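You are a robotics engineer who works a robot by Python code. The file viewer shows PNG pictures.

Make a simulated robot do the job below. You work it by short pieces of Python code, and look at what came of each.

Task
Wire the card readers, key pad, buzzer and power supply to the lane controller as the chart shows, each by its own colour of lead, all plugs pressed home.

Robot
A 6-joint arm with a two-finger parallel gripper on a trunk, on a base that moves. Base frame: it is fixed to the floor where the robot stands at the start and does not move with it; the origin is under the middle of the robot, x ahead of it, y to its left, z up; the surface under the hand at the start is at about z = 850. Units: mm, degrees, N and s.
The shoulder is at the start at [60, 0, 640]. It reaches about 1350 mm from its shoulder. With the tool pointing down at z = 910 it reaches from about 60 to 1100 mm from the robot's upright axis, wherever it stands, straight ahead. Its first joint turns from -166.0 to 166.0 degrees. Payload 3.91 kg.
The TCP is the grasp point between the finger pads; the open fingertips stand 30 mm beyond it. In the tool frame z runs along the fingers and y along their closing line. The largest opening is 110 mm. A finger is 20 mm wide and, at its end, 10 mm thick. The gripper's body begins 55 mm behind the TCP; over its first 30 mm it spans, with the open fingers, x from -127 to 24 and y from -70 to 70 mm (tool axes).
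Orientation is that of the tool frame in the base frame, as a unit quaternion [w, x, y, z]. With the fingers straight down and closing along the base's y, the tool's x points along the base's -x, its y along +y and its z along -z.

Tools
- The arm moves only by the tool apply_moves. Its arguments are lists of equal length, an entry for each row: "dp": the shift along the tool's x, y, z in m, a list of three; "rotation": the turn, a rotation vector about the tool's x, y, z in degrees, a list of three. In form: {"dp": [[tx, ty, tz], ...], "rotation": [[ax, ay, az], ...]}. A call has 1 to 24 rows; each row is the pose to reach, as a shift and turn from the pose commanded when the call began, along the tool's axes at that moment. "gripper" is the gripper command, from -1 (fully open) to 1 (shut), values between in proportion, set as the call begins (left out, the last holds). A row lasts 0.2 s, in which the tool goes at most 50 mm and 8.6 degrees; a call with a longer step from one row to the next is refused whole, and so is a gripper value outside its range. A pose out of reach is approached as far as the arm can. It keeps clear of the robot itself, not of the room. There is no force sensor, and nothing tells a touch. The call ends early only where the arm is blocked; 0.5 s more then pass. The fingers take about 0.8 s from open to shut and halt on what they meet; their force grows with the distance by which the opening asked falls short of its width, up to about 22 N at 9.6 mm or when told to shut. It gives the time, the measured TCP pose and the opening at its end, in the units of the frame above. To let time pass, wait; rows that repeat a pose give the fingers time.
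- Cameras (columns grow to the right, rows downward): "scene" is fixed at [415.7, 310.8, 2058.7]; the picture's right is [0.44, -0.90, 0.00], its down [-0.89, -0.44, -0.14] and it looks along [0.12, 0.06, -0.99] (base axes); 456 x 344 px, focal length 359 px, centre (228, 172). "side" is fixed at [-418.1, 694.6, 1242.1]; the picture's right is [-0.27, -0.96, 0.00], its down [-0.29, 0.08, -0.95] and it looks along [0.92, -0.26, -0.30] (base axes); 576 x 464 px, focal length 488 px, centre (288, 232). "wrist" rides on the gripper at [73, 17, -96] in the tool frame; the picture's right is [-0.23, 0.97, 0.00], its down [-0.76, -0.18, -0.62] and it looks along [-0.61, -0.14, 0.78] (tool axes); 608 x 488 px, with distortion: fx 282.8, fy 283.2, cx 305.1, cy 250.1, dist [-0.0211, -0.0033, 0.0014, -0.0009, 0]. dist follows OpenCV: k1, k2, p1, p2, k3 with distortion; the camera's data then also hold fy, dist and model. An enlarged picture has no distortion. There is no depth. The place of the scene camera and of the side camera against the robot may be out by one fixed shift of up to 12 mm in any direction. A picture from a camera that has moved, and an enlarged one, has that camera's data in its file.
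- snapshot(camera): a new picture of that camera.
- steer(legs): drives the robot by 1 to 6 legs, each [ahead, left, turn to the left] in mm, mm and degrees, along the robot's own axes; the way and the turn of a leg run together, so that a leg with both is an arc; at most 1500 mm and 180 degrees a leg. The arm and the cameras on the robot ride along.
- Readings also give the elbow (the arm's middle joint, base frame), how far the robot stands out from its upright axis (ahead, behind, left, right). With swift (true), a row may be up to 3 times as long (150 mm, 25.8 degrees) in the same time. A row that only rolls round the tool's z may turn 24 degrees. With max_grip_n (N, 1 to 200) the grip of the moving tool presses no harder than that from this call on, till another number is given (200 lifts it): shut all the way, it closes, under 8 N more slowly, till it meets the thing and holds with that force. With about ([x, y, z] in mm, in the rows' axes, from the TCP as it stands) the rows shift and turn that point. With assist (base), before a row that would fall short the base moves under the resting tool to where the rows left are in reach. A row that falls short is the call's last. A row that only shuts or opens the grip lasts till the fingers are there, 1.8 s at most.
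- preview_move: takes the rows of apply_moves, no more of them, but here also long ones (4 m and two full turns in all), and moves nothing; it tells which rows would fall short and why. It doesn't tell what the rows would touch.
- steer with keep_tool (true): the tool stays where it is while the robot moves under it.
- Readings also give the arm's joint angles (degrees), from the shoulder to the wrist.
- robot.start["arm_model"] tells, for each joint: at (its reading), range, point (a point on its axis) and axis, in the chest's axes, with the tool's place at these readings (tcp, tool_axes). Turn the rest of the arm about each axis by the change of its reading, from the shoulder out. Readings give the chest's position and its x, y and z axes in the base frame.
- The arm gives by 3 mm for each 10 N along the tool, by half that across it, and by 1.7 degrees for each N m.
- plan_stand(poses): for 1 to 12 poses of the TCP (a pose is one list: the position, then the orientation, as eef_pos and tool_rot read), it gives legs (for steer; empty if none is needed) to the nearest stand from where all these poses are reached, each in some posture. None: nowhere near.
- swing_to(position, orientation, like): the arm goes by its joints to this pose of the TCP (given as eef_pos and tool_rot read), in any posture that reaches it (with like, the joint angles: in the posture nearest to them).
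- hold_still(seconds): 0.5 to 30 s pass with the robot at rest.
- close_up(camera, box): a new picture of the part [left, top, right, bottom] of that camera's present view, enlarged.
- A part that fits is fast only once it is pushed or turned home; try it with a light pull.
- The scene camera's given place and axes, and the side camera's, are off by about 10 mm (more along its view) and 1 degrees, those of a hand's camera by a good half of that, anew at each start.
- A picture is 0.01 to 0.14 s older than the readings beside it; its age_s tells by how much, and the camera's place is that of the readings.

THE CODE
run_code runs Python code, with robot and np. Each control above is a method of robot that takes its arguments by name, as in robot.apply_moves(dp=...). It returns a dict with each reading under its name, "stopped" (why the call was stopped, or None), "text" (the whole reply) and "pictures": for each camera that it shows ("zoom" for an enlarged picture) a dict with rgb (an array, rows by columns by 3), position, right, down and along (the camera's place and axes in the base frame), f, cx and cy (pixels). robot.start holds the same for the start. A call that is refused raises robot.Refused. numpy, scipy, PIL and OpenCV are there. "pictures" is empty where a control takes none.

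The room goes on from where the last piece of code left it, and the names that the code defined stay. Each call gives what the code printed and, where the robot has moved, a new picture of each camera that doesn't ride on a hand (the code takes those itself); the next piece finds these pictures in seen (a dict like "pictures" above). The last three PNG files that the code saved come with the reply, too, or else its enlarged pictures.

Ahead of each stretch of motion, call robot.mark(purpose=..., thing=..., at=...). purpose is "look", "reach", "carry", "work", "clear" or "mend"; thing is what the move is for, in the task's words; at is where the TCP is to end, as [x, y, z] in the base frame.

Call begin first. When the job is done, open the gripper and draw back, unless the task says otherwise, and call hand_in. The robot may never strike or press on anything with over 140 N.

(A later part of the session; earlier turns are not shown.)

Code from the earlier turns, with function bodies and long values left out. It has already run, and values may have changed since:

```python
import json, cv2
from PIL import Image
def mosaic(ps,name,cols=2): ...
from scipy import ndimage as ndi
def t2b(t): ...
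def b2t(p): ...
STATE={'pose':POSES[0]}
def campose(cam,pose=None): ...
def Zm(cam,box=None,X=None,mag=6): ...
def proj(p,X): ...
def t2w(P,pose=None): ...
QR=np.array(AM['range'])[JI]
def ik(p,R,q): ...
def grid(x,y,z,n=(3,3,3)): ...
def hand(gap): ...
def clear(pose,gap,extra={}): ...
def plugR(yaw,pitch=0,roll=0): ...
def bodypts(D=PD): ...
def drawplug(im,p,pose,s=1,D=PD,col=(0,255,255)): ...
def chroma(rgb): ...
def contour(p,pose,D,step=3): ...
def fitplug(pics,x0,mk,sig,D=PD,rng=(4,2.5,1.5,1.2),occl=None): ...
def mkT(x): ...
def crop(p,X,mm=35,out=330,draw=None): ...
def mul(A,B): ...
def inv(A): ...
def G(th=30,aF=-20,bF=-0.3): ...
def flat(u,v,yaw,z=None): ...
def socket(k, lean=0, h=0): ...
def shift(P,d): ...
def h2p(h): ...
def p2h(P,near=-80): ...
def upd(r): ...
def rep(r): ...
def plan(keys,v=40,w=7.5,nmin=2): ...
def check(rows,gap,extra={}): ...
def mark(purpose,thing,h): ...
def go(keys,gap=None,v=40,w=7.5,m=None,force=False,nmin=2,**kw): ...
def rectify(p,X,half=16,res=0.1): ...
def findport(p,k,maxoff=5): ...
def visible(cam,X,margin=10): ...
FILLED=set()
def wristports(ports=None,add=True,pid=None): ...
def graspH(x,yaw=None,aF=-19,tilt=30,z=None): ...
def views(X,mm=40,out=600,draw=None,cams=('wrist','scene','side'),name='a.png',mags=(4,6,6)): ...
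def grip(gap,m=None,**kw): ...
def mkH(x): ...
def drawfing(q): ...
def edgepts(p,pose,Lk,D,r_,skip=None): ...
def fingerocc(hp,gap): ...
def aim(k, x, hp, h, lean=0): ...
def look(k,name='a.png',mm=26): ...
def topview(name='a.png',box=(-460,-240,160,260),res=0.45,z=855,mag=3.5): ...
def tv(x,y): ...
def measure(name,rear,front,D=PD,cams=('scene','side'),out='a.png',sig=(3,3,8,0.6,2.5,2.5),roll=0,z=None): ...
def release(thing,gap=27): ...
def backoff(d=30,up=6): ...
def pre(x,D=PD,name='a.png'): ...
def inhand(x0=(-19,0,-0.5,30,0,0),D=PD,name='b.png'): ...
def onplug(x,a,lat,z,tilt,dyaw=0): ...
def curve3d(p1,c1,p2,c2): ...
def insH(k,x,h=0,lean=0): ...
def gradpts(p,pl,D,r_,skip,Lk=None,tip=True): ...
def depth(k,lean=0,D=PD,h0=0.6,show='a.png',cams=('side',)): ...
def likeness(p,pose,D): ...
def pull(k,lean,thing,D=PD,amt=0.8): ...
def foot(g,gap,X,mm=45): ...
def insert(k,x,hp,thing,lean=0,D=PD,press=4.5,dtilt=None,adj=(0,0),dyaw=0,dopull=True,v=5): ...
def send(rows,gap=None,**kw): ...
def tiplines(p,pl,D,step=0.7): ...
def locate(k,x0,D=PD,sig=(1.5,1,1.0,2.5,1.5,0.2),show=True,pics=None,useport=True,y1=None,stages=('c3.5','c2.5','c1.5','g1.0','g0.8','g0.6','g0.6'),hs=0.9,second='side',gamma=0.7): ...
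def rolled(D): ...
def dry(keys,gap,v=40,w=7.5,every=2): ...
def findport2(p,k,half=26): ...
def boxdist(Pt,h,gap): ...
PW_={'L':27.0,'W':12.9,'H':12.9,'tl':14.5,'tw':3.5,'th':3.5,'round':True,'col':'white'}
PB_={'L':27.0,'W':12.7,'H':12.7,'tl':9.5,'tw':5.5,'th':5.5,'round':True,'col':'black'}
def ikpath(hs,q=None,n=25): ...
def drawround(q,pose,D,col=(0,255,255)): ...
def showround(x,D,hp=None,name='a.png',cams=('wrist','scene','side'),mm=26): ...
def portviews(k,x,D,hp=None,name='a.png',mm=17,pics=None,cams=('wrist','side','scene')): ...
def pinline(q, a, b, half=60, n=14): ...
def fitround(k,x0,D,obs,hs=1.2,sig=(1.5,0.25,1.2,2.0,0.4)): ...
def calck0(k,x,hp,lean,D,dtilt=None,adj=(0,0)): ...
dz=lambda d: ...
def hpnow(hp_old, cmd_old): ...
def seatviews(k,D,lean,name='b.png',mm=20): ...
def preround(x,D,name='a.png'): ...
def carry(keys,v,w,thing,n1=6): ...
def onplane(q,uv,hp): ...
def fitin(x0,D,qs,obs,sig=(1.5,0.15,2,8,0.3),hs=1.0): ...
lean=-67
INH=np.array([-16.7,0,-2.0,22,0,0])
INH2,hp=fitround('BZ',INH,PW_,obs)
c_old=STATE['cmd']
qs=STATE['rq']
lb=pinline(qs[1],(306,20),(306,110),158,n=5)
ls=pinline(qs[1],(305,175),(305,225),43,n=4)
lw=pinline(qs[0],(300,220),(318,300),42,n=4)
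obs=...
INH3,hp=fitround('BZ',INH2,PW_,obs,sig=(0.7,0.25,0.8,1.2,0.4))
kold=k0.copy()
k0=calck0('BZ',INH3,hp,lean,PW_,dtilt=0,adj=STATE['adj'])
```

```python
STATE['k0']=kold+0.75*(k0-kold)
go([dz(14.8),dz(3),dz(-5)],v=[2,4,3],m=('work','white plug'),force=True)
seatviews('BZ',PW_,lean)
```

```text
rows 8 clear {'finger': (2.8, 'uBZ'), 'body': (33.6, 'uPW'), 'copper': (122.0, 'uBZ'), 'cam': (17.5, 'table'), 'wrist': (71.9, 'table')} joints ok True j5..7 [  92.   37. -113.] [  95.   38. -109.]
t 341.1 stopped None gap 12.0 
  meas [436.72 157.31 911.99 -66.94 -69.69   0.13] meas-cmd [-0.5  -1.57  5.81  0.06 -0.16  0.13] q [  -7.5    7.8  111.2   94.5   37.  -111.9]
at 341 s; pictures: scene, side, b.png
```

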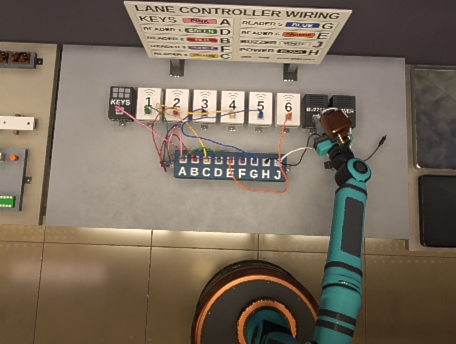

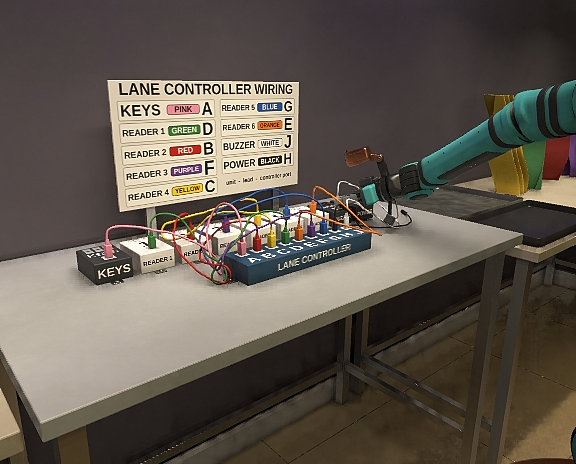

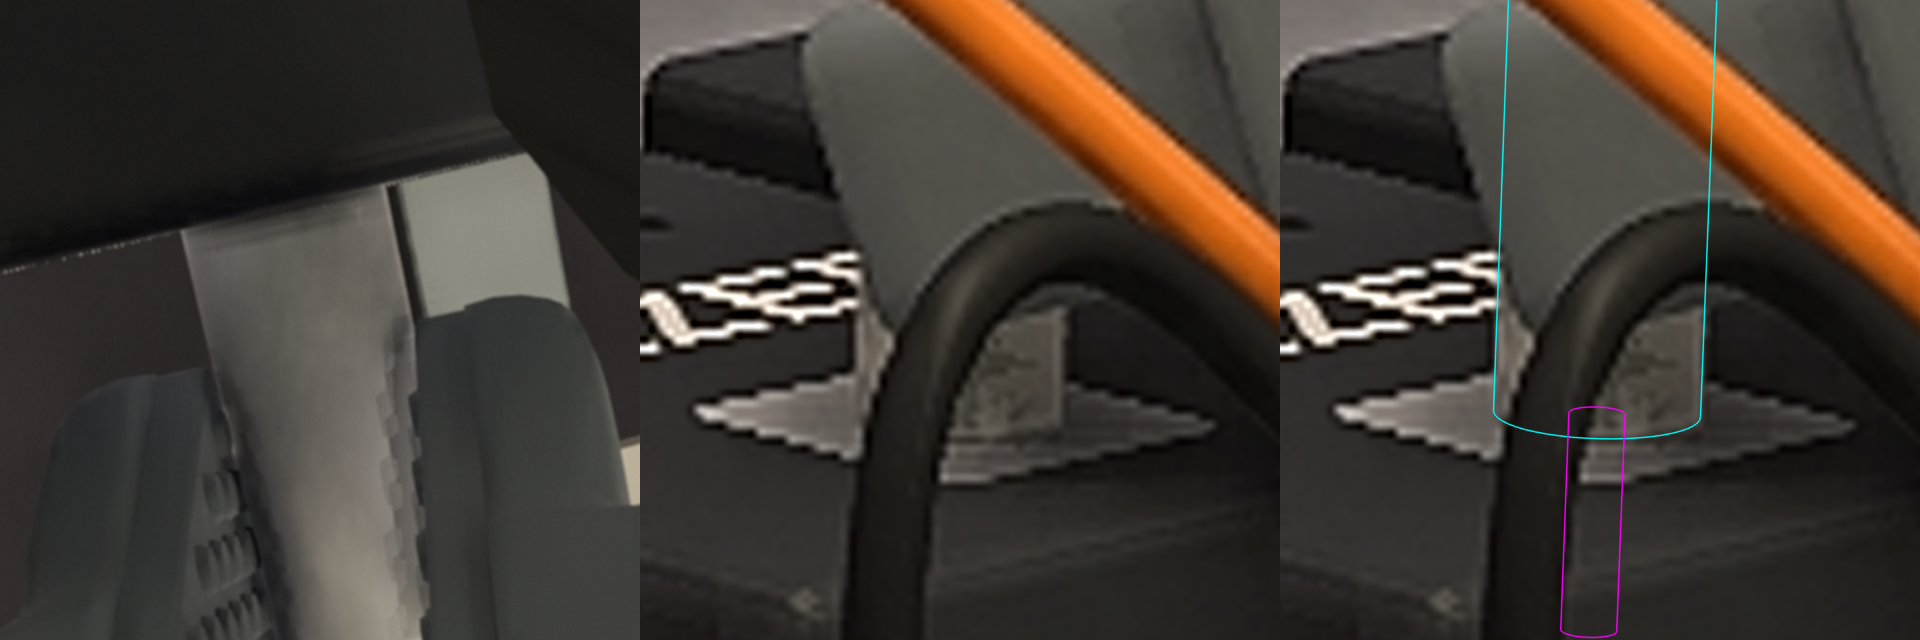

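```python
go([dz(1.2)],v=3,m=('work','white plug'),force=True)
seatviews('BZ',PW_,lean)
topview('a.png',[330,-120,800,260],0.4,z=853)
```

```text
rows 4 clear {'finger': (3.9, 'uBZ'), 'body': (34.3, 'uPW'), 'copper': (123.2, 'uBZ'), 'cam': (18.6, 'table'), 'wrist': (73.1, 'table')} joints ok True j5..7 [  94.   38. -113.] [  95.   38. -112.]
t 342.1 stopped None gap 12.0 
  meas [436.64 157.59 911.93 -66.99 -68.95   0.37] meas-cmd [-0.59 -1.29 -0.45  0.01  0.58  0.37] q [  -7.7    7.6  111.    93.2   36.6 -110.6]
at 342 s; pictures: scene, side, b.png, a.png
```

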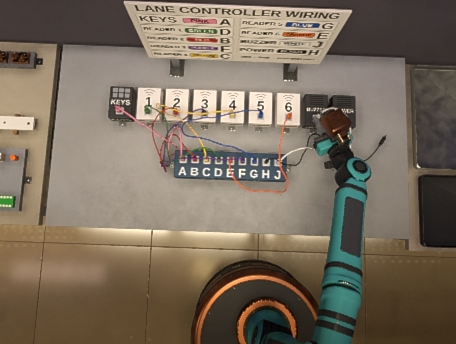

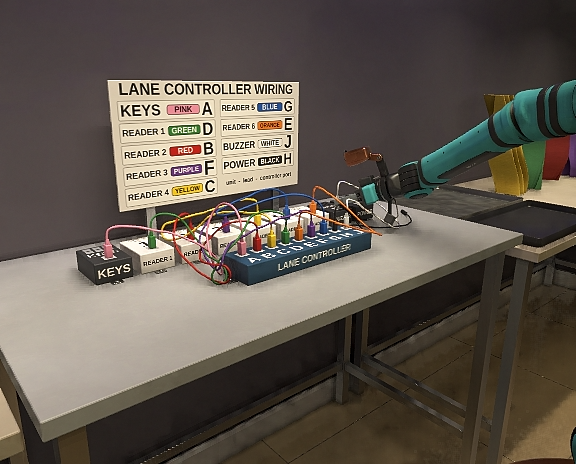

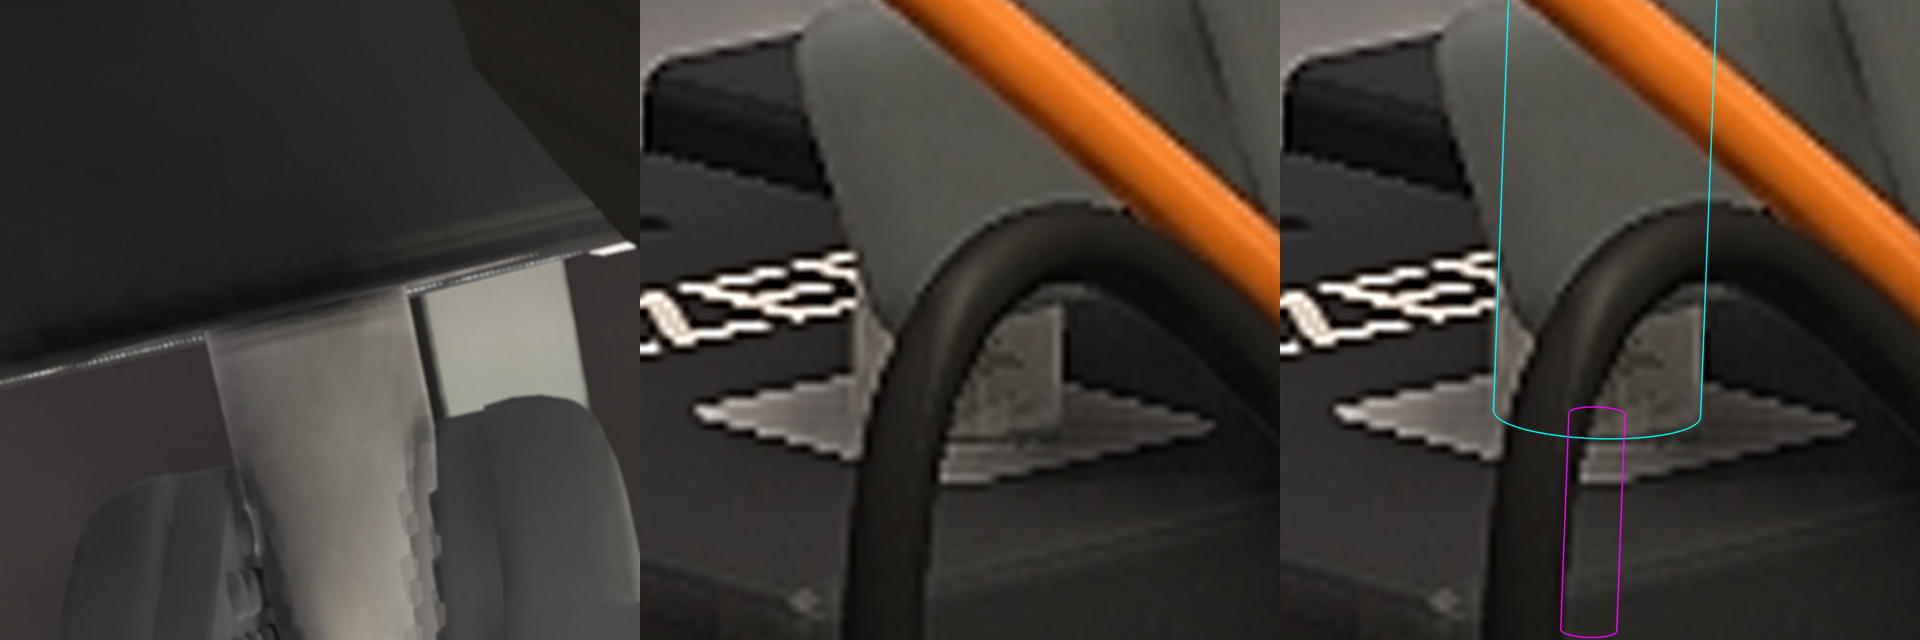

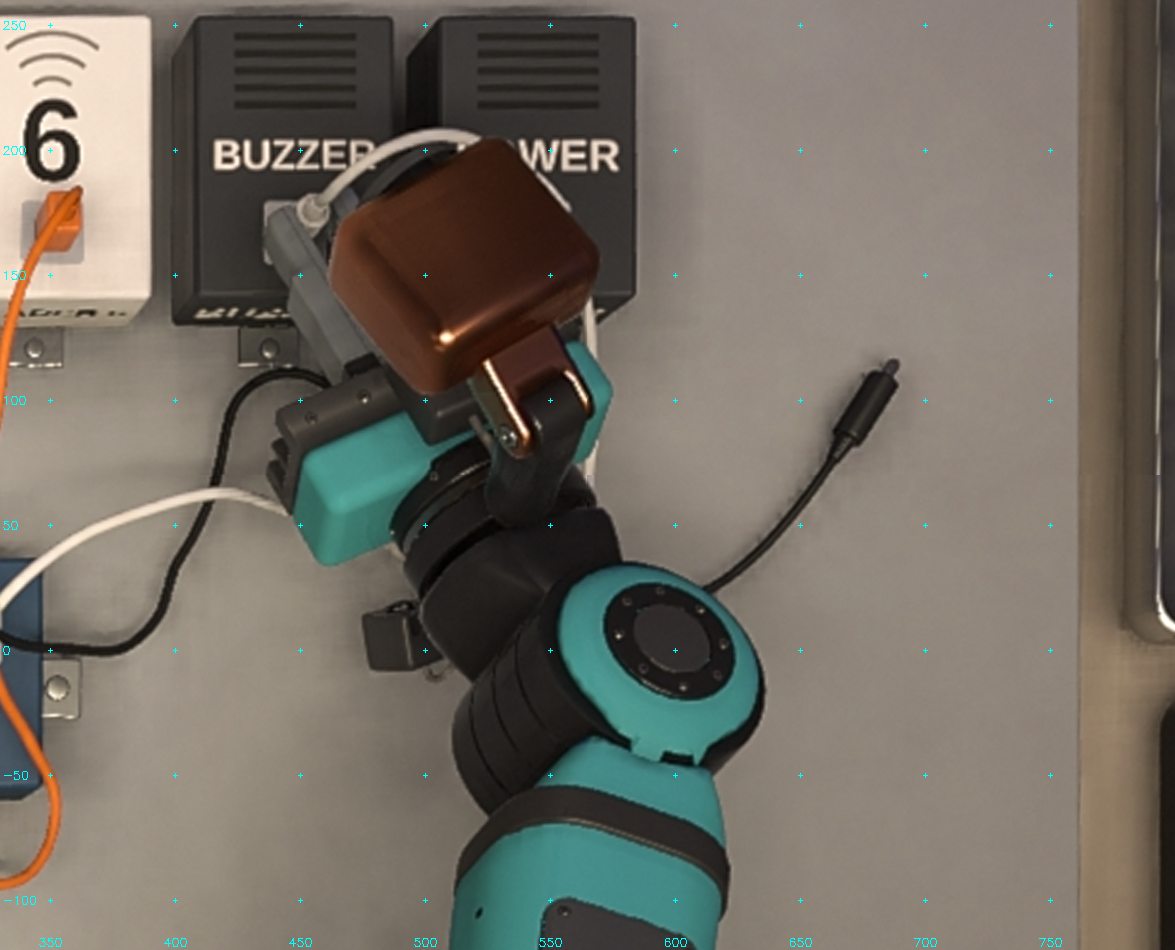

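```python
FILLED.add('BZ')
xb=np.array([684,110,57,855.4,0,0])
STATE['pose']=STATE['cmd']; X=t2w([-8,0,0],mkT(xb)); ps,qs=views(X,mm=34,name=None,cams=('scene','side'),mags=(6,6))
y,n,e=fitplug(ps[:1],xb,mkT,[3,3,5,.05,0.5,0.01],PB_); print(np.round(y,2),n,e)
for q in qs: drawround(q,mkT(y),PB_)
mosaic(qs,'a.png',2); xb=y
print(QR)
pre=onplug(xb,-19,0,876,22)
keys=[backoff(32,14),[470,105,1000,-58,-55,0],[545,85,1020,-25,-28,0],[630,78,965,25,4,0],pre+[-6,-3,25,-6,-3,0],pre]
dry(keys,26,v=[25,42,45,45,40,25],w=8.2,every=1)
for ln in (0,-15,-30):
    P=h2p(insH('PW',[-16.5,0,-2.5,20,0,0],-5,ln)); print(ln,clear(P,12),np.round(ik(*P,STATE['q'])))
```

```text
[682.34 107.39  57.49 855.4   -0.01  -0.  ] [25] 0.035734634210710194
[[-164.  164.]
 [ -84.  118.]
 [   2.  147.]
 [-164.  164.]
 [-115.  115.]
 [-172.  172.]]
0 [441. 148. 919. -67. -70.  -0.] [  -7.    7.  112.   93.   38. -111.] ('finger', (15.9, 'uBZ'))
1 [448. 133. 936. -67. -70.  -0.] [  -5.    5.  112.   91.   39. -109.] ('finger', (32.4, 'uBZ'))
2 [457. 118. 968. -64. -65.  -0.] [ -4.   4. 108.  77.  42. -96.] ('finger', (65.0, 'uBZ'))
3 [465. 108. 993. -60. -58.   0.] [ -3.   4. 103.  62.  49. -85.] ('finger', (91.5, 'uPW'))
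4 [ 476.  102. 1004.  -55.  -52.   -0.] [ -2.   5.  98.  53.  56. -80.] ('finger', (103.6, 'uPW'))
5 [ 490.   97. 1010.  -50.  -47.   -0.] [ -1.   7.  93.  47.  64. -79.] ('finger', (110.9, 'uPW'))
6 [ 504.   93. 1014.  -44.  -42.   -0.] [ -0.   9.  88.  41.  71. -80.] ('finger', (116.5, 'uPW'))
7 [ 518.   89. 1018.  -37.  -37.    0.] [  0.  12.  84.  37.  78. -83.] ('finger', (120.5, 'uPW'))
8 [ 533.   87. 1019.  -31.  -32.   -0.] [  0.  14.  80.  32.  84. -86.] ('finger', (123.2, 'uPW'))
9 [ 546.   85. 1020.  -25.  -28.    0.] [ -0.  16.  76.  28.  88. -91.] ('finger', (124.4, 'uPW'))
10 [ 558.   83. 1018.  -18.  -23.   -0.] [ -0.  17.  73.  23.  92. -96.] ('finger', (123.5, 'uPW'))
11 [ 570.   82. 1014.  -12.  -19.    0.] [  -1.   18.   71.   19.   94. -101.] ('finger', (120.7, 'uPW'))
12 [ 582.   81. 1008.   -5.  -14.    0.] [  -2.   19.   70.   14.   95. -107.] ('finger', (116.7, 'uPW'))
13 [ 593.   80. 1000.    2.  -10.   -0.] [  -2.   19.   70.   10.   94. -114.] ('finger', (111.3, 'uPW'))
14 [604.  79. 991.   8.  -6.   0.] [  -3.   19.   71.    5.   93. -120.] ('finger', (104.0, 'uPW'))
15 [615.  78. 981.  15.  -2.   0.] [  -3.   19.   73.    2.   90. -127.] ('finger', (96.7, 'uPW'))
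16 [625.  78. 970.  22.   2.  -0.] [  -3.   18.   75.   -1.   86. -133.] ('finger', (90.5, 'uPW'))
17 [635.  78. 959.  29.   6.   0.] [  -3.   17.   78.   -4.   81. -139.] ('finger', (85.7, 'uPW'))
18 [645.  80. 945.  35.  10.   0.] [  -3.   16.   81.   -6.   75. -146.] ('finger', (80.8, 'uPW'))
19 [655.  84. 929.  42.  14.   0.] [  -3.   15.   84.   -6.   68. -152.] ('finger', (77.2, 'table'))
20 [663.  87. 909.  49.  18.   0.] [  -2.   14.   88.   -6.   61. -159.] ('finger', (56.8, 'table'))
21 [670.  90. 886.  55.  21.   0.] [  -1.   14.   91.   -5.   55. -166.] ('finger', (33.8, 'table'))
22 [672.  91. 876.  57.  22.   0.] [  -1.   14.   92.   -4.   52. -169.] ('finger', (23.3, 'table'))
0 {'finger': (2.0, 'uPW'), 'body': (49.8, 'uPW'), 'copper': (120.9, 'uPW'), 'cam': (15.3, 'table'), 'wrist': (69.6, 'table')} [   3.   34.   74.   61.  108. -117.]
-15 {'finger': (2.0, 'uPW'), 'body': (45.0, 'uPW'), 'copper': (120.9, 'uPW'), 'cam': (15.3, 'table'), 'wrist': (69.2, 'table')} [   4.   28.   83.   66.   95. -115.]
-30 {'finger': (2.0, 'uPW'), 'body': (43.0, 'uPW'), 'copper': (120.9, 'uPW'), 'cam': (15.3, 'table'), 'wrist': (69.1, 'table')} [   5.   23.   91.   72.   81. -113.]
at 342 s; pictures: a.png
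```

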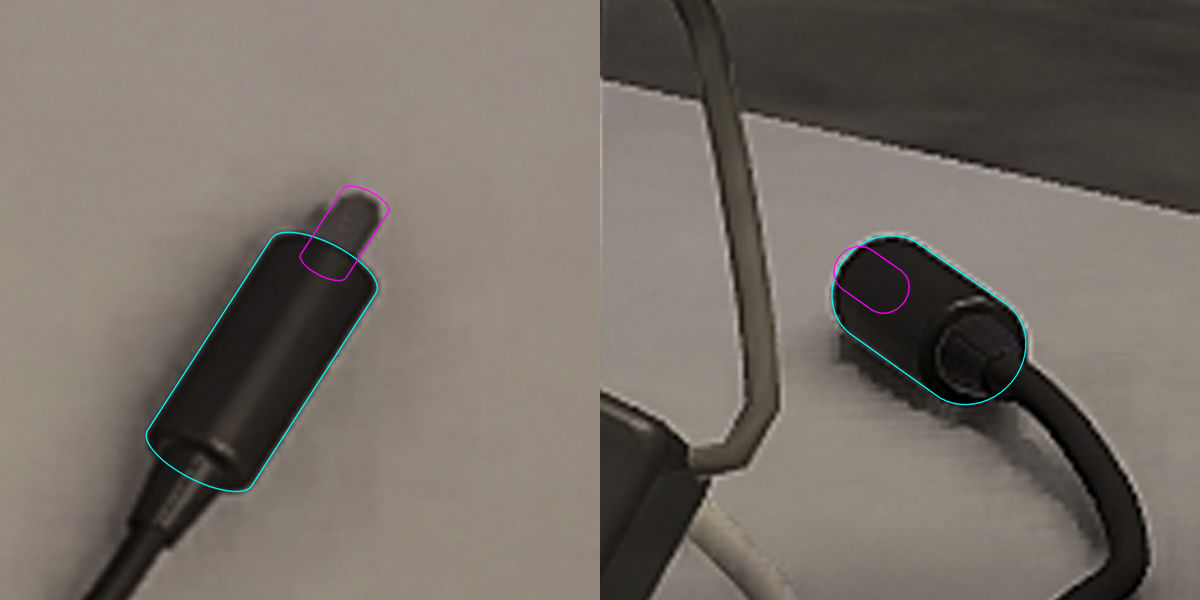

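```python
release('white plug',25)
pre=onplug(xb,-19,0,876,22,dyaw=-4)
keys=[backoff(32,14),[468,105,992,-58,-56,0],[545,85,1005,-25,-28,0],[630,78,960,22,4,0],pre+[-6,-3,25,-6,-3,0],pre]
rows=plan(keys,[25,42,45,45,40,25],8.2); ok=check(rows,25)
if ok:
    mark('clear','white plug',p2h(rows[3],-60)); send(rows[:4])
    Image.fromarray(Zm('side',[315,130,435,245])['rgb']).resize((1000,958),Image.BICUBIC).save('b.png')
```

```text
t 342.7 stopped None gap 25.0 
  meas [437.81 157.58 913.31 -66.55 -69.33   0.85] meas-cmd [ 0.58 -1.3   0.93  0.45  0.2   0.85] q [  -7.7    7.5  111.1   93.7   36.5 -111.2]
rows 22 clear {'finger': (16.3, 'uBZ'), 'body': (50.3, 'uPW'), 'copper': (49.8, 'table'), 'cam': (31.0, 'table'), 'wrist': (85.5, 'table')} joints ok True j5..7 [  -8.   38. -164.] [ 93.  93. -81.]
t 344.0 stopped None gap 25.0 
  meas [461.8  108.64 991.01 -59.13 -57.12   0.22] meas-cmd [-3.69  1.87  1.47  0.12  0.47  0.22] q [ -3.5   3.7 102.3  60.3  49.3 -83.4]
at 344 s; pictures: scene, side, b.png
```

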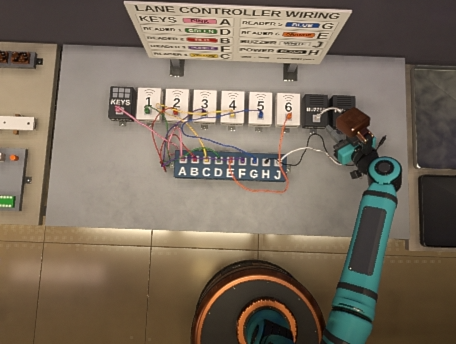

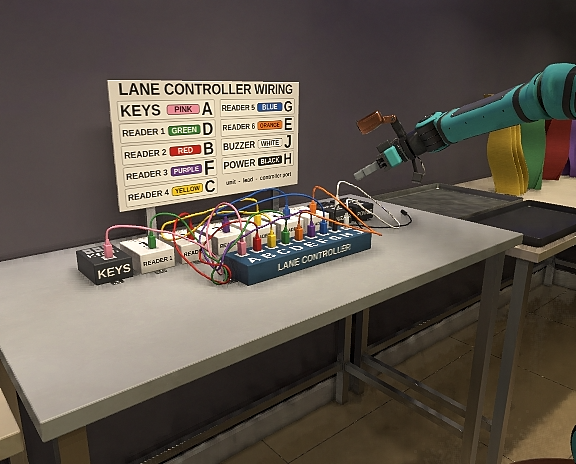

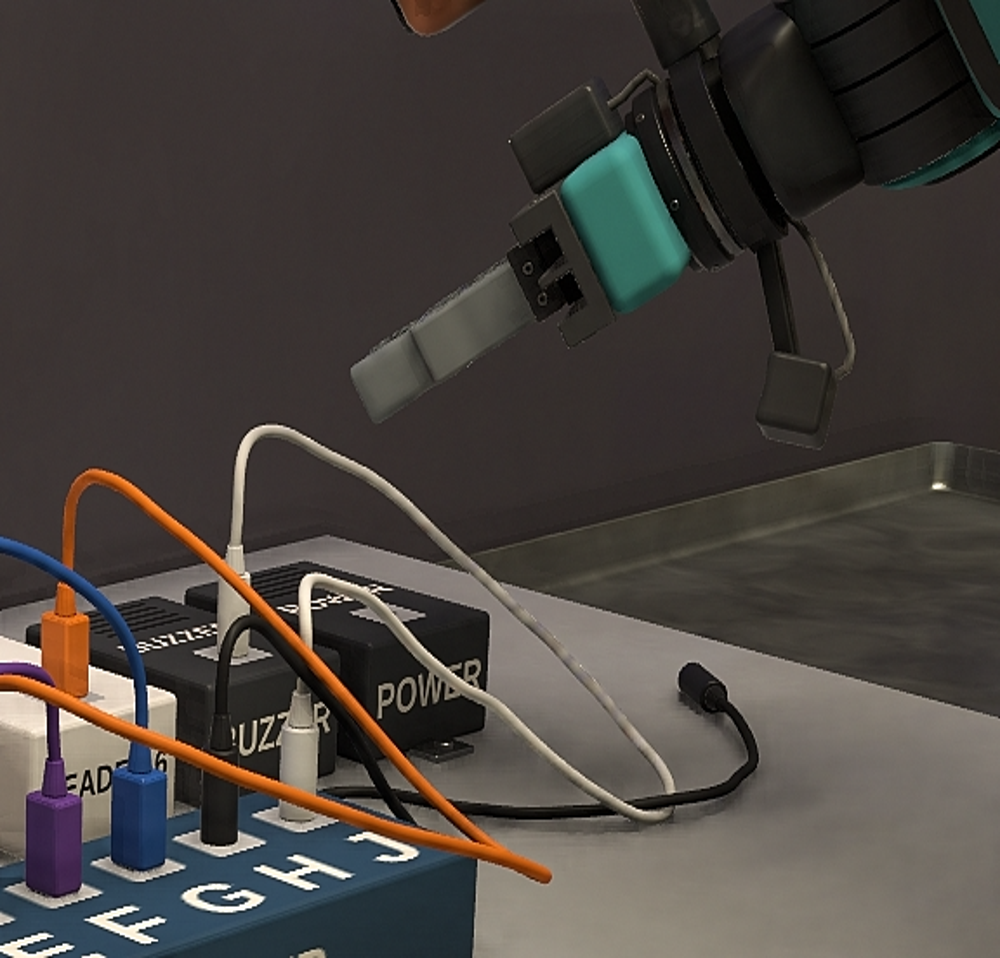

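```python
mark('reach','black plug',pre); send(rows[4:])
y=preround(xb,PB_)
topview('b.png',[380,-80,760,260],0.4,z=853)
```

```text
t 348.2 stopped None gap 25.0 
  meas [670.82  90.82 879.65  53.68  21.83  -0.43] meas-cmd [-1.3  -0.55  3.65  0.2  -0.17 -0.43] q [  -1.9   13.3   92.6   -6.9   52.8 -163.1]
wrist fit [683.81 108.77  58.13 855.4   -0.01   0.  ] [11] 0.13
at 348 s; pictures: scene, side, a.png, b.png
```

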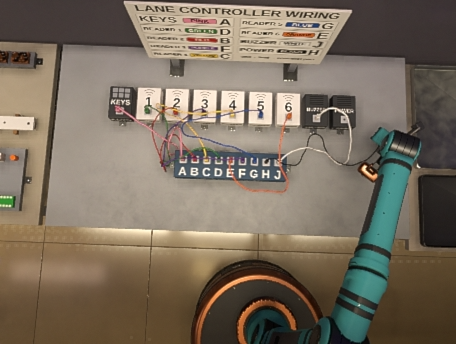

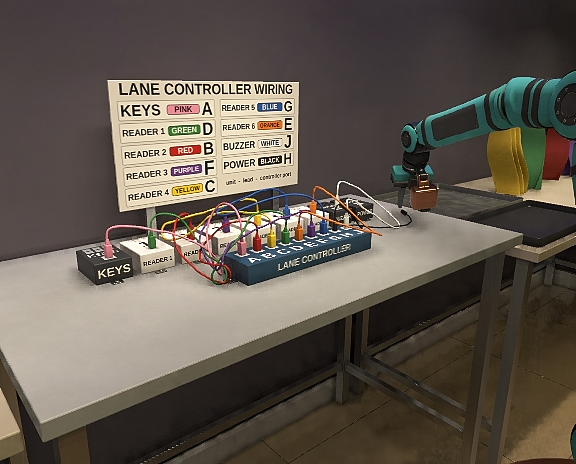

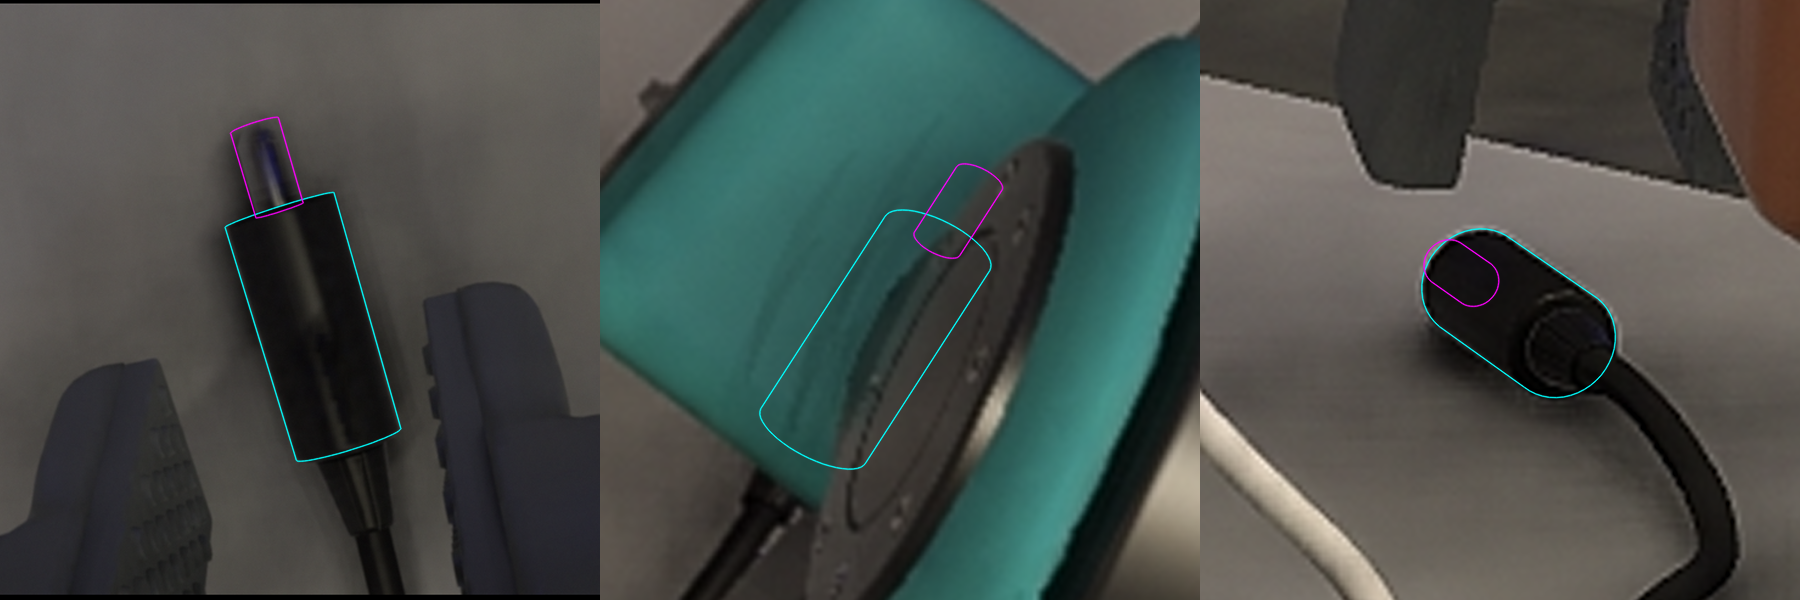

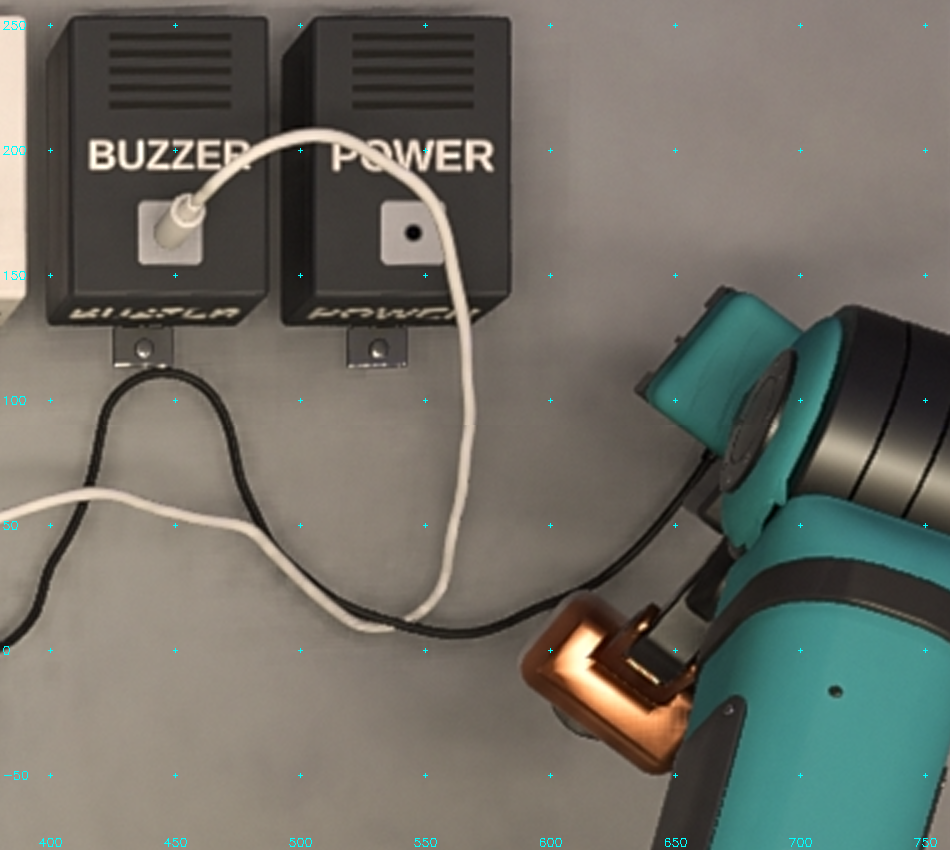

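```python
ps=Zm('side',[325,165,420,245]); im=ps['rgb'].astype(float); print(im.shape)
tv=[(455,178),(470,196),(487,203),(505,206),(525,201),(545,188),(556,175),(562,155),(566,130),(568,100),(565,60),(558,30),(545,13),(530,9)]
c,R=campose('scene'); img=cv2.resize(ps['rgb'],None,fx=2,fy=2,interpolation=cv2.INTER_CUBIC)
W=ndi.gaussian_filter(im.min(2),1.0); cord=[]
for u,v in tv:
    X0=t2b([u,v,853]); zs=np.arange(850,1000,0.5); P=c+(X0-c)*((zs-c[2])/(X0[2]-c[2]))[:,None]; q=proj(ps,P)
    val=ndi.map_coordinates(W,[q[:,1],q[:,0]],order=1); from scipy.signal import find_peaks
    pk,_=find_peaks(val,prominence=40); print((u,v),[(np.round(b2t(P[i])).tolist(),int(val[i])) for i in pk])
    cv2.polylines(img,[np.round(q*2).astype(np.int32)],False,(0,255,0),1)
Image.fromarray(img).save('a.png')
```

```text
(464, 576, 3)
(455, 178) [([439.0, 159.0, 915.0], 150), ([435.0, 154.0, 932.0], 175), ([427.0, 144.0, 963.0], 194)]
(470, 196) [([454.0, 177.0, 912.0], 136), ([452.0, 174.0, 921.0], 91)]
(487, 203) [([481.0, 196.0, 876.0], 164), ([475.0, 189.0, 895.0], 155), ([467.0, 180.0, 922.0], 172), ([455.0, 166.0, 965.0], 213)]
(505, 206) [([499.0, 199.0, 874.0], 156), ([488.0, 187.0, 911.0], 112), ([471.0, 169.0, 966.0], 193)]
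(525, 201) [([510.0, 186.0, 900.0], 168), ([506.0, 182.0, 913.0], 110), ([491.0, 166.0, 960.0], 181)]
(545, 188) [([533.0, 176.0, 890.0], 115), ([529.0, 173.0, 901.0], 183), ([527.0, 171.0, 907.0], 125), ([513.0, 158.0, 949.0], 188)]
(556, 175) [([556.0, 175.0, 852.0], 131), ([554.0, 173.0, 860.0], 131), ([543.0, 163.0, 891.0], 166), ([540.0, 161.0, 900.0], 100), ([539.0, 160.0, 904.0], 124), ([527.0, 149.0, 940.0], 191)]
(562, 155) [([554.0, 149.0, 875.0], 167), ([545.0, 141.0, 902.0], 125), ([537.0, 134.0, 926.0], 195)]
(566, 130) [([562.0, 127.0, 866.0], 168), ([545.0, 114.0, 914.0], 193)]
(568, 100) [([552.0, 89.0, 898.0], 187)]
(565, 60) [([556.0, 55.0, 878.0], 179)]
(558, 30) [([554.0, 28.0, 864.0], 168), ([538.0, 19.0, 910.0], 119)]
(545, 13) [([543.0, 12.0, 858.0], 165), ([526.0, 3.0, 910.0], 111)]
(530, 9) [([530.0, 9.0, 852.0], 144), ([523.0, 5.0, 875.0], 169), ([508.0, -2.0, 922.0], 120)]
at 348 s; pictures: a.png
```

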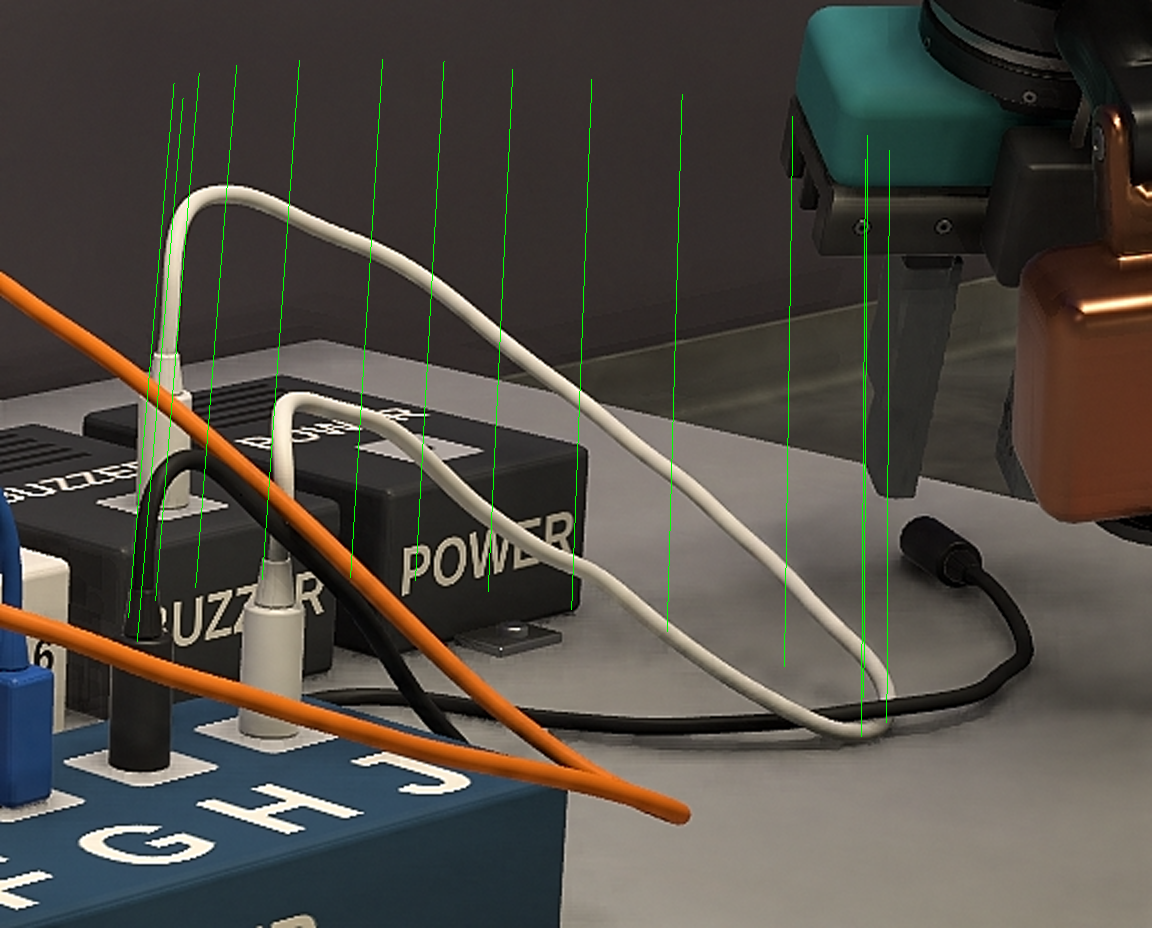

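```python
g=onplug(y,-16.3,0,850.8,22,dyaw=-3.5)
go([g+[0,0,10,0,0,0],g],v=[14,8],m=('reach','black plug'),force=True)
STATE['pose']=STATE['cmd']; X=t2w([-12,0,0],mkT(y)); ps_,qs=views(X,mm=30,name=None,cams=('wrist','side'),mags=(3.5,6))
for q in qs: drawround(q,mkT(y),PB_)
mosaic(qs,'a.png',2)
```

```text
rows 4 clear {'finger': (-1.9, 'table'), 'body': (55.1, 'uPW'), 'copper': (24.6, 'table'), 'cam': (151.2, 'table'), 'wrist': (141.0, 'uPW')} joints ok True j5..7 [  -6.   50. -165.] [  -6.   52. -164.]
t 349.5 stopped None gap 25.0 
  meas [675.84  94.61 853.55  54.73  21.8   -0.4 ] meas-cmd [ 0.63 -0.32  2.75  0.1  -0.2  -0.4 ] q [  -1.6   14.2   94.    -6.5   50.4 -164.3]
at 349 s; pictures: scene, side, a.png
```

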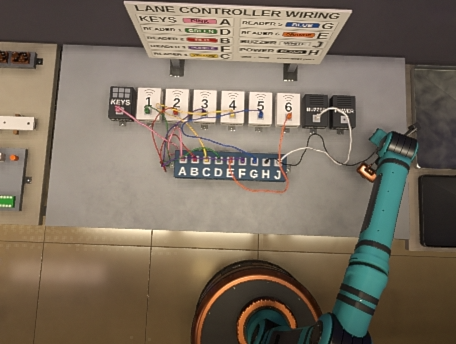

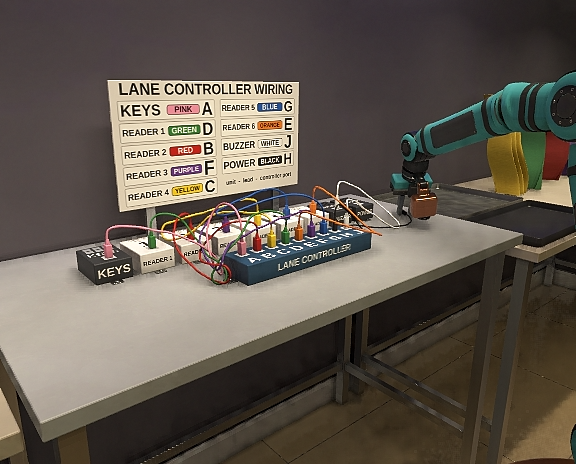

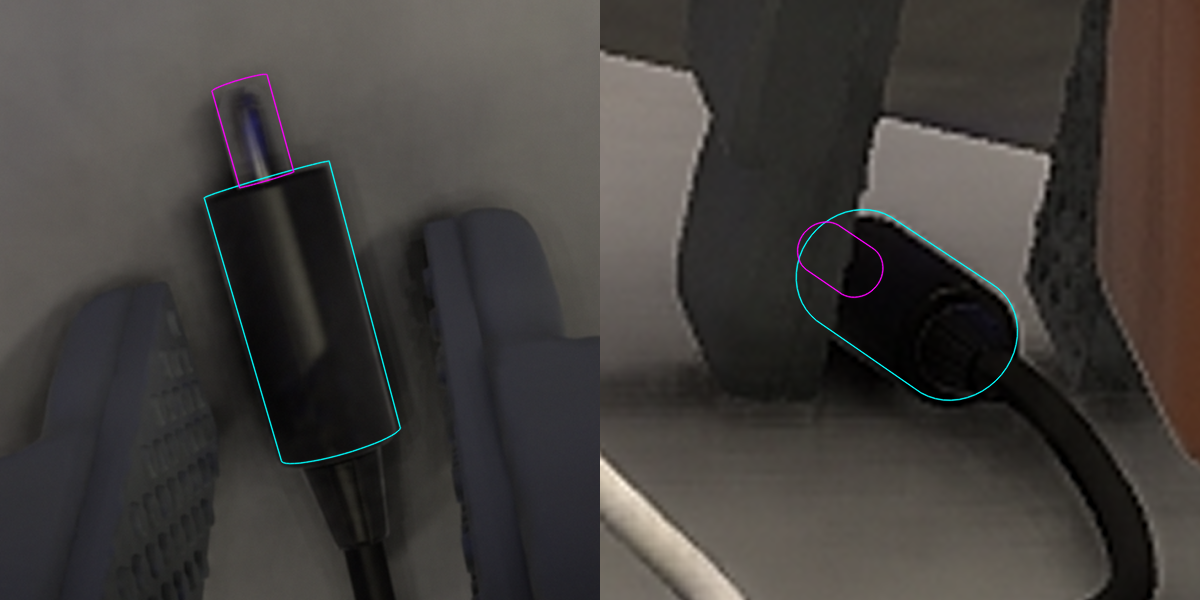

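```python
grip(0)
INH=np.array([-16.3,0,-2.8,21,0,0]); lean=-8
hv=insH('PW',INH,15.5,lean)+[0.8,0.8,-0.3,0,0,0]; print(hv)
h0=p2h(STATE['cmd'],0)
keys=[h0+[-3,-2,30,-1,-2,0],[650,110,930,32,-5,0],[612,150,942,6,-45,0],hv+[42,8,2,0,2,0],hv]
dry(keys,12,v=[20,35,40,30,14],w=7.5,every=1)
rows=plan(keys,[20,35,40,30,14],7.5); ok=check(rows,12)
if ok and STATE['gap']>10:
    mark('carry','black plug',hv); send(rows[:6])
    showround(INH,PB_,name='a.png')
```

```text
t 350.5 stopped None gap 11.6 
  meas [675.27  94.42 853.45  54.76  21.81  -0.52] meas-cmd [ 0.06 -0.5   2.65  0.13 -0.19 -0.52] q [  -1.6   14.2   94.    -6.5   50.4 -164.3]
[529.871 155.909 925.402  -8.    -69.      0.   ]
0 [674.  94. 862.  54.  22.   0.] [  -1.   15.   93.   -6.   52. -165.] ('finger', (8.9, 'table'))
1 [672.  93. 881.  54.  20.   0.] [  -1.   15.   90.   -5.   56. -164.] ('finger', (29.1, 'table'))
2 [667.  96. 902.  49.  14.   0.] [  -2.   17.   85.   -5.   65. -160.] ('finger', (50.6, 'table'))
3 [662. 100. 913.  44.   9.   0.] [  -2.   19.   80.   -4.   73. -156.] ('finger', (63.0, 'table'))
4 [657. 104. 922.  39.   3.   0.] [  -2.   21.   76.   -1.   81. -151.] ('finger', (72.4, 'table'))
5 [652. 108. 928.  34.  -2.   0.] [  -1.   23.   71.    1.   87. -147.] ('finger', (74.1, 'uPW'))
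6 [647. 113. 932.  30.  -8.   0.] [  -1.   26.   68.    5.   93. -143.] ('finger', (71.7, 'uPW'))
7 [642. 119. 935.  25. -15.   0.] [  -0.   28.   64.   10.   99. -139.] ('finger', (70.2, 'uPW'))
8 [637. 126. 937.  21. -21.   0.] [   1.   30.   61.   15.  103. -135.] ('finger', (69.3, 'uPW'))
9 [631. 133. 939.  17. -27.   0.] [   2.   32.   59.   20.  107. -131.] ('finger', (68.4, 'uPW'))
10 [625. 139. 941.  13. -33.  -0.] [   3.   34.   58.   27.  109. -126.] ('finger', (67.3, 'uPW'))
11 [618. 146. 942.   9. -40.   0.] [   3.   35.   58.   33.  111. -122.] ('finger', (65.5, 'uPW'))
12 [611. 151. 942.   5. -46.  -0.] [   4.   35.   59.   40.  111. -118.] ('finger', (60.8, 'uPW'))
13 [603. 155. 939.   1. -52.   0.] [   5.   35.   62.   46.  109. -115.] ('finger', (52.9, 'uPW'))
14 [593. 159. 935.  -3. -58.   0.] [   6.   34.   66.   53.  107. -113.] ('finger', (42.2, 'uPW'))
15 [581. 163. 930.  -7. -65.   0.] [   6.   33.   70.   59.  105. -113.] ('finger', (29.3, 'uPW'))
16 [563. 164. 927.  -8. -68.  -0.] [   5.   32.   73.   62.  103. -113.] ('finger', (23.4, 'uPW'))
17 [549. 162. 926.  -8. -69.   0.] [   5.   32.   75.   63.  103. -113.] ('finger', (22.5, 'uPW'))
18 [536. 158. 925.  -8. -69.  -0.] [   4.   31.   76.   63.  102. -114.] ('finger', (22.1, 'uPW'))
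19 [530. 156. 925.  -8. -69.   0.] [   4.   30.   77.   64.  102. -114.] ('finger', (22.1, 'uPW'))
rows 20 clear {'finger': (8.9, 'table'), 'body': (59.0, 'uPW'), 'copper': (36.2, 'table'), 'cam': (38.3, 'table'), 'wrist': (93.4, 'table')} joints ok True j5..7 [  -6.   52. -165.] [  64.  111. -113.]
t 352.3 stopped None gap 11.6 
  meas [650.27 107.62 930.32  33.71  -2.3   -0.3 ] meas-cmd [-2.02 -0.37  2.15 -0.29  0.15 -0.3 ] q [  -1.8   22.8   72.     1.    87.2 -146.6]
at 352 s; pictures: scene, side, a.png
```

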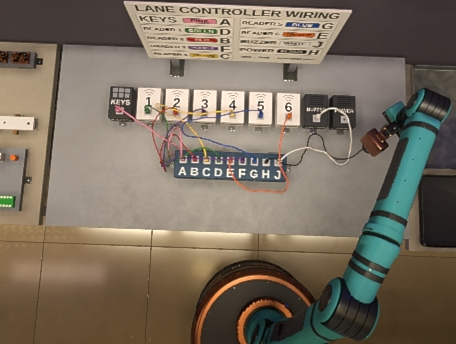

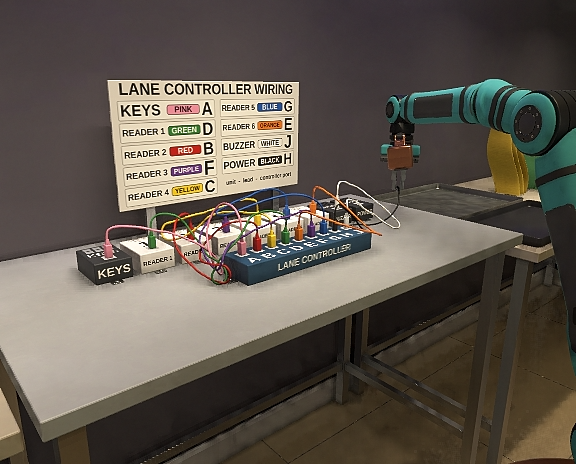

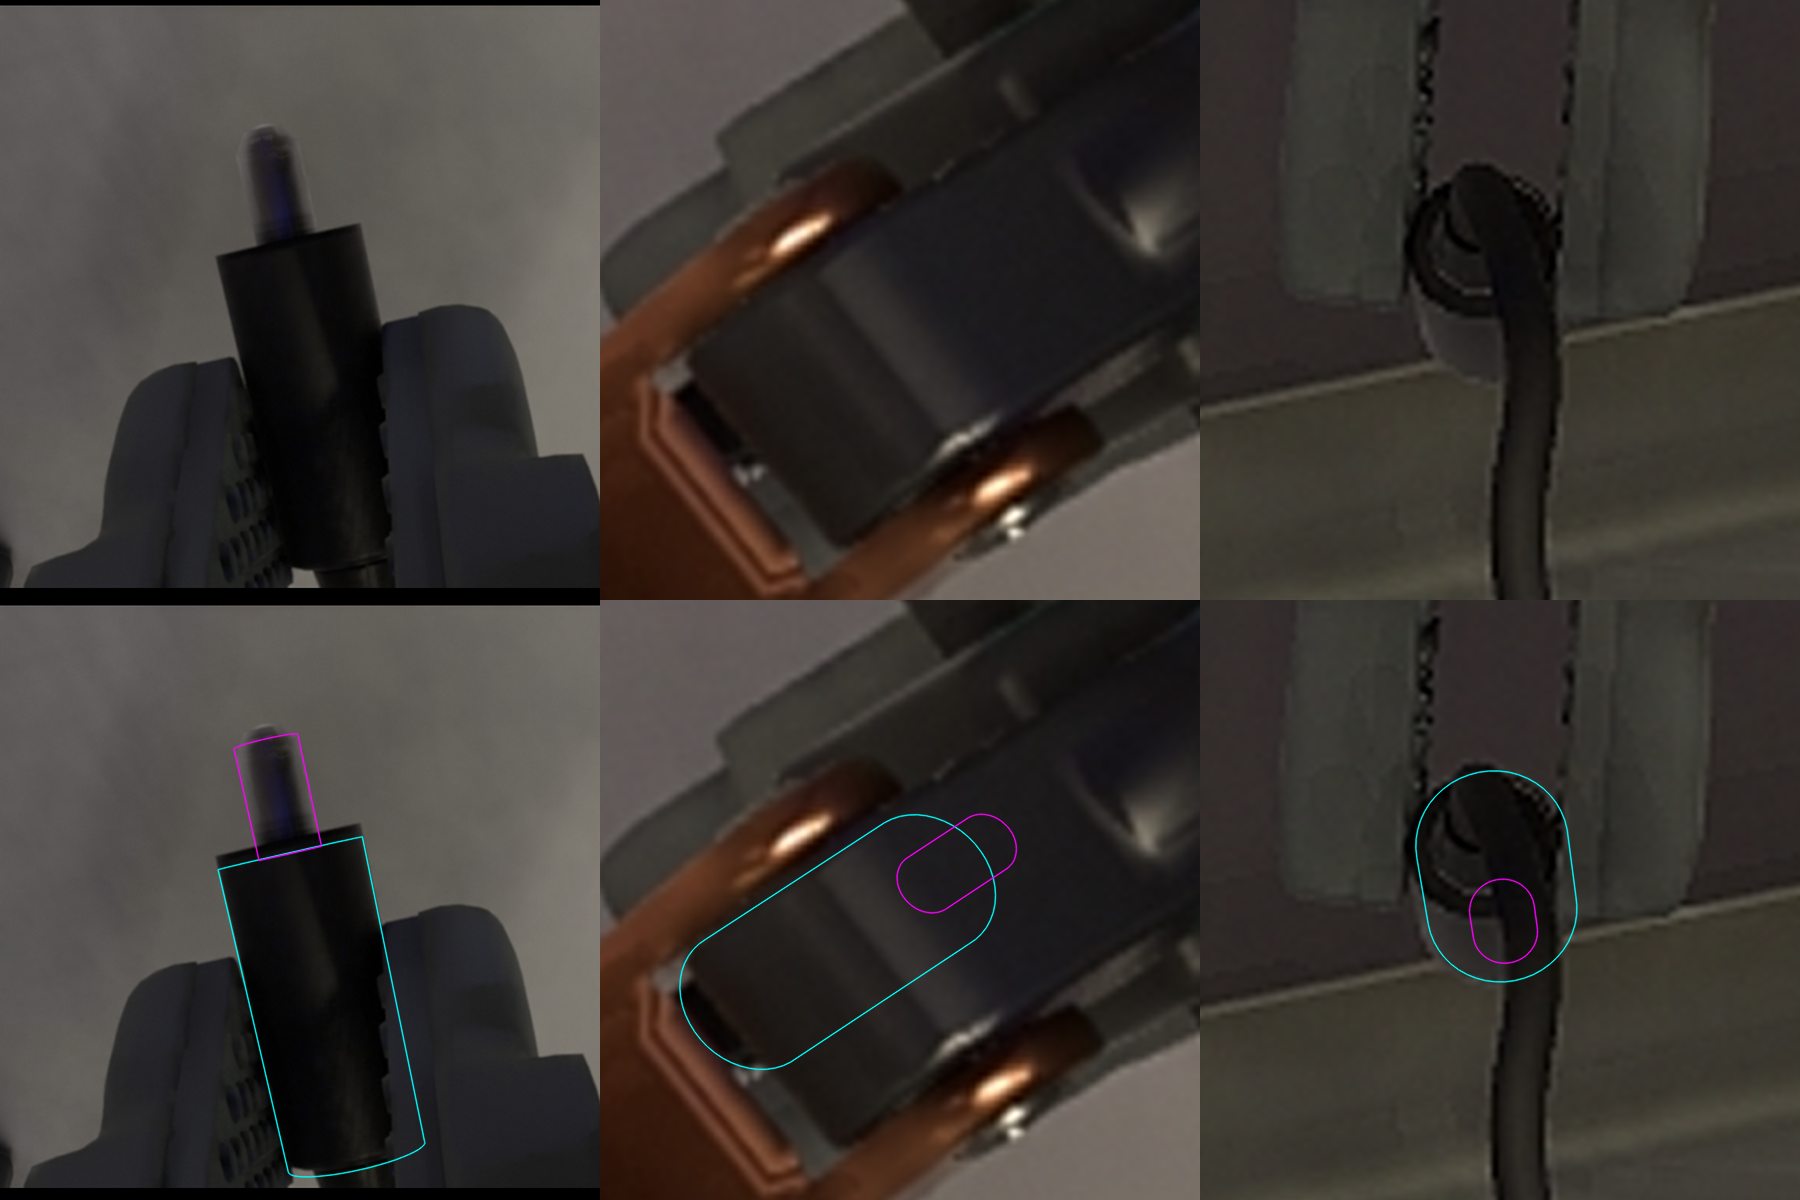

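```python
INH=np.array([-17.4,0,-2.8,20.5,0,0]); lean=-13
hv=insH('PW',INH,15.3,lean)+[0.8,0.8,-0.8,0,0,0]; print(hv)
keys=[[612,148,940,1,-45,0],hv+[42,9,2,0,2,0],hv]
rows=plan(keys,[40,30,13],7.5); ok=check(rows,12)
if ok:
    mark('carry','black plug',hv); send(rows)
    portviews('PW',INH,PB_,mm=14)
    Image.fromarray(Zm('side',[325,150,435,245])['rgb']).resize((1100,950),Image.BICUBIC).save('b.png')
```

```text
[529.916 156.149 925.802 -13.    -69.5     0.   ]
rows 16 clear {'finger': (22.4, 'uPW'), 'body': (57.4, 'uPW'), 'copper': (127.3, 'uPW'), 'cam': (37.2, 'table'), 'wrist': (91.8, 'table')} joints ok True j5..7 [   3.   90. -145.] [  66.  107. -111.]
t 356.1 stopped None gap 11.6 
  meas [530.2  155.21 927.34 -14.43 -69.18  -1.27] meas-cmd [ 0.29 -0.94  1.54 -1.43  0.32 -1.27] q [   3.7   27.6   80.6   65.3   97.  -112.4]
at 356 s; pictures: scene, side, a.png, b.png
```

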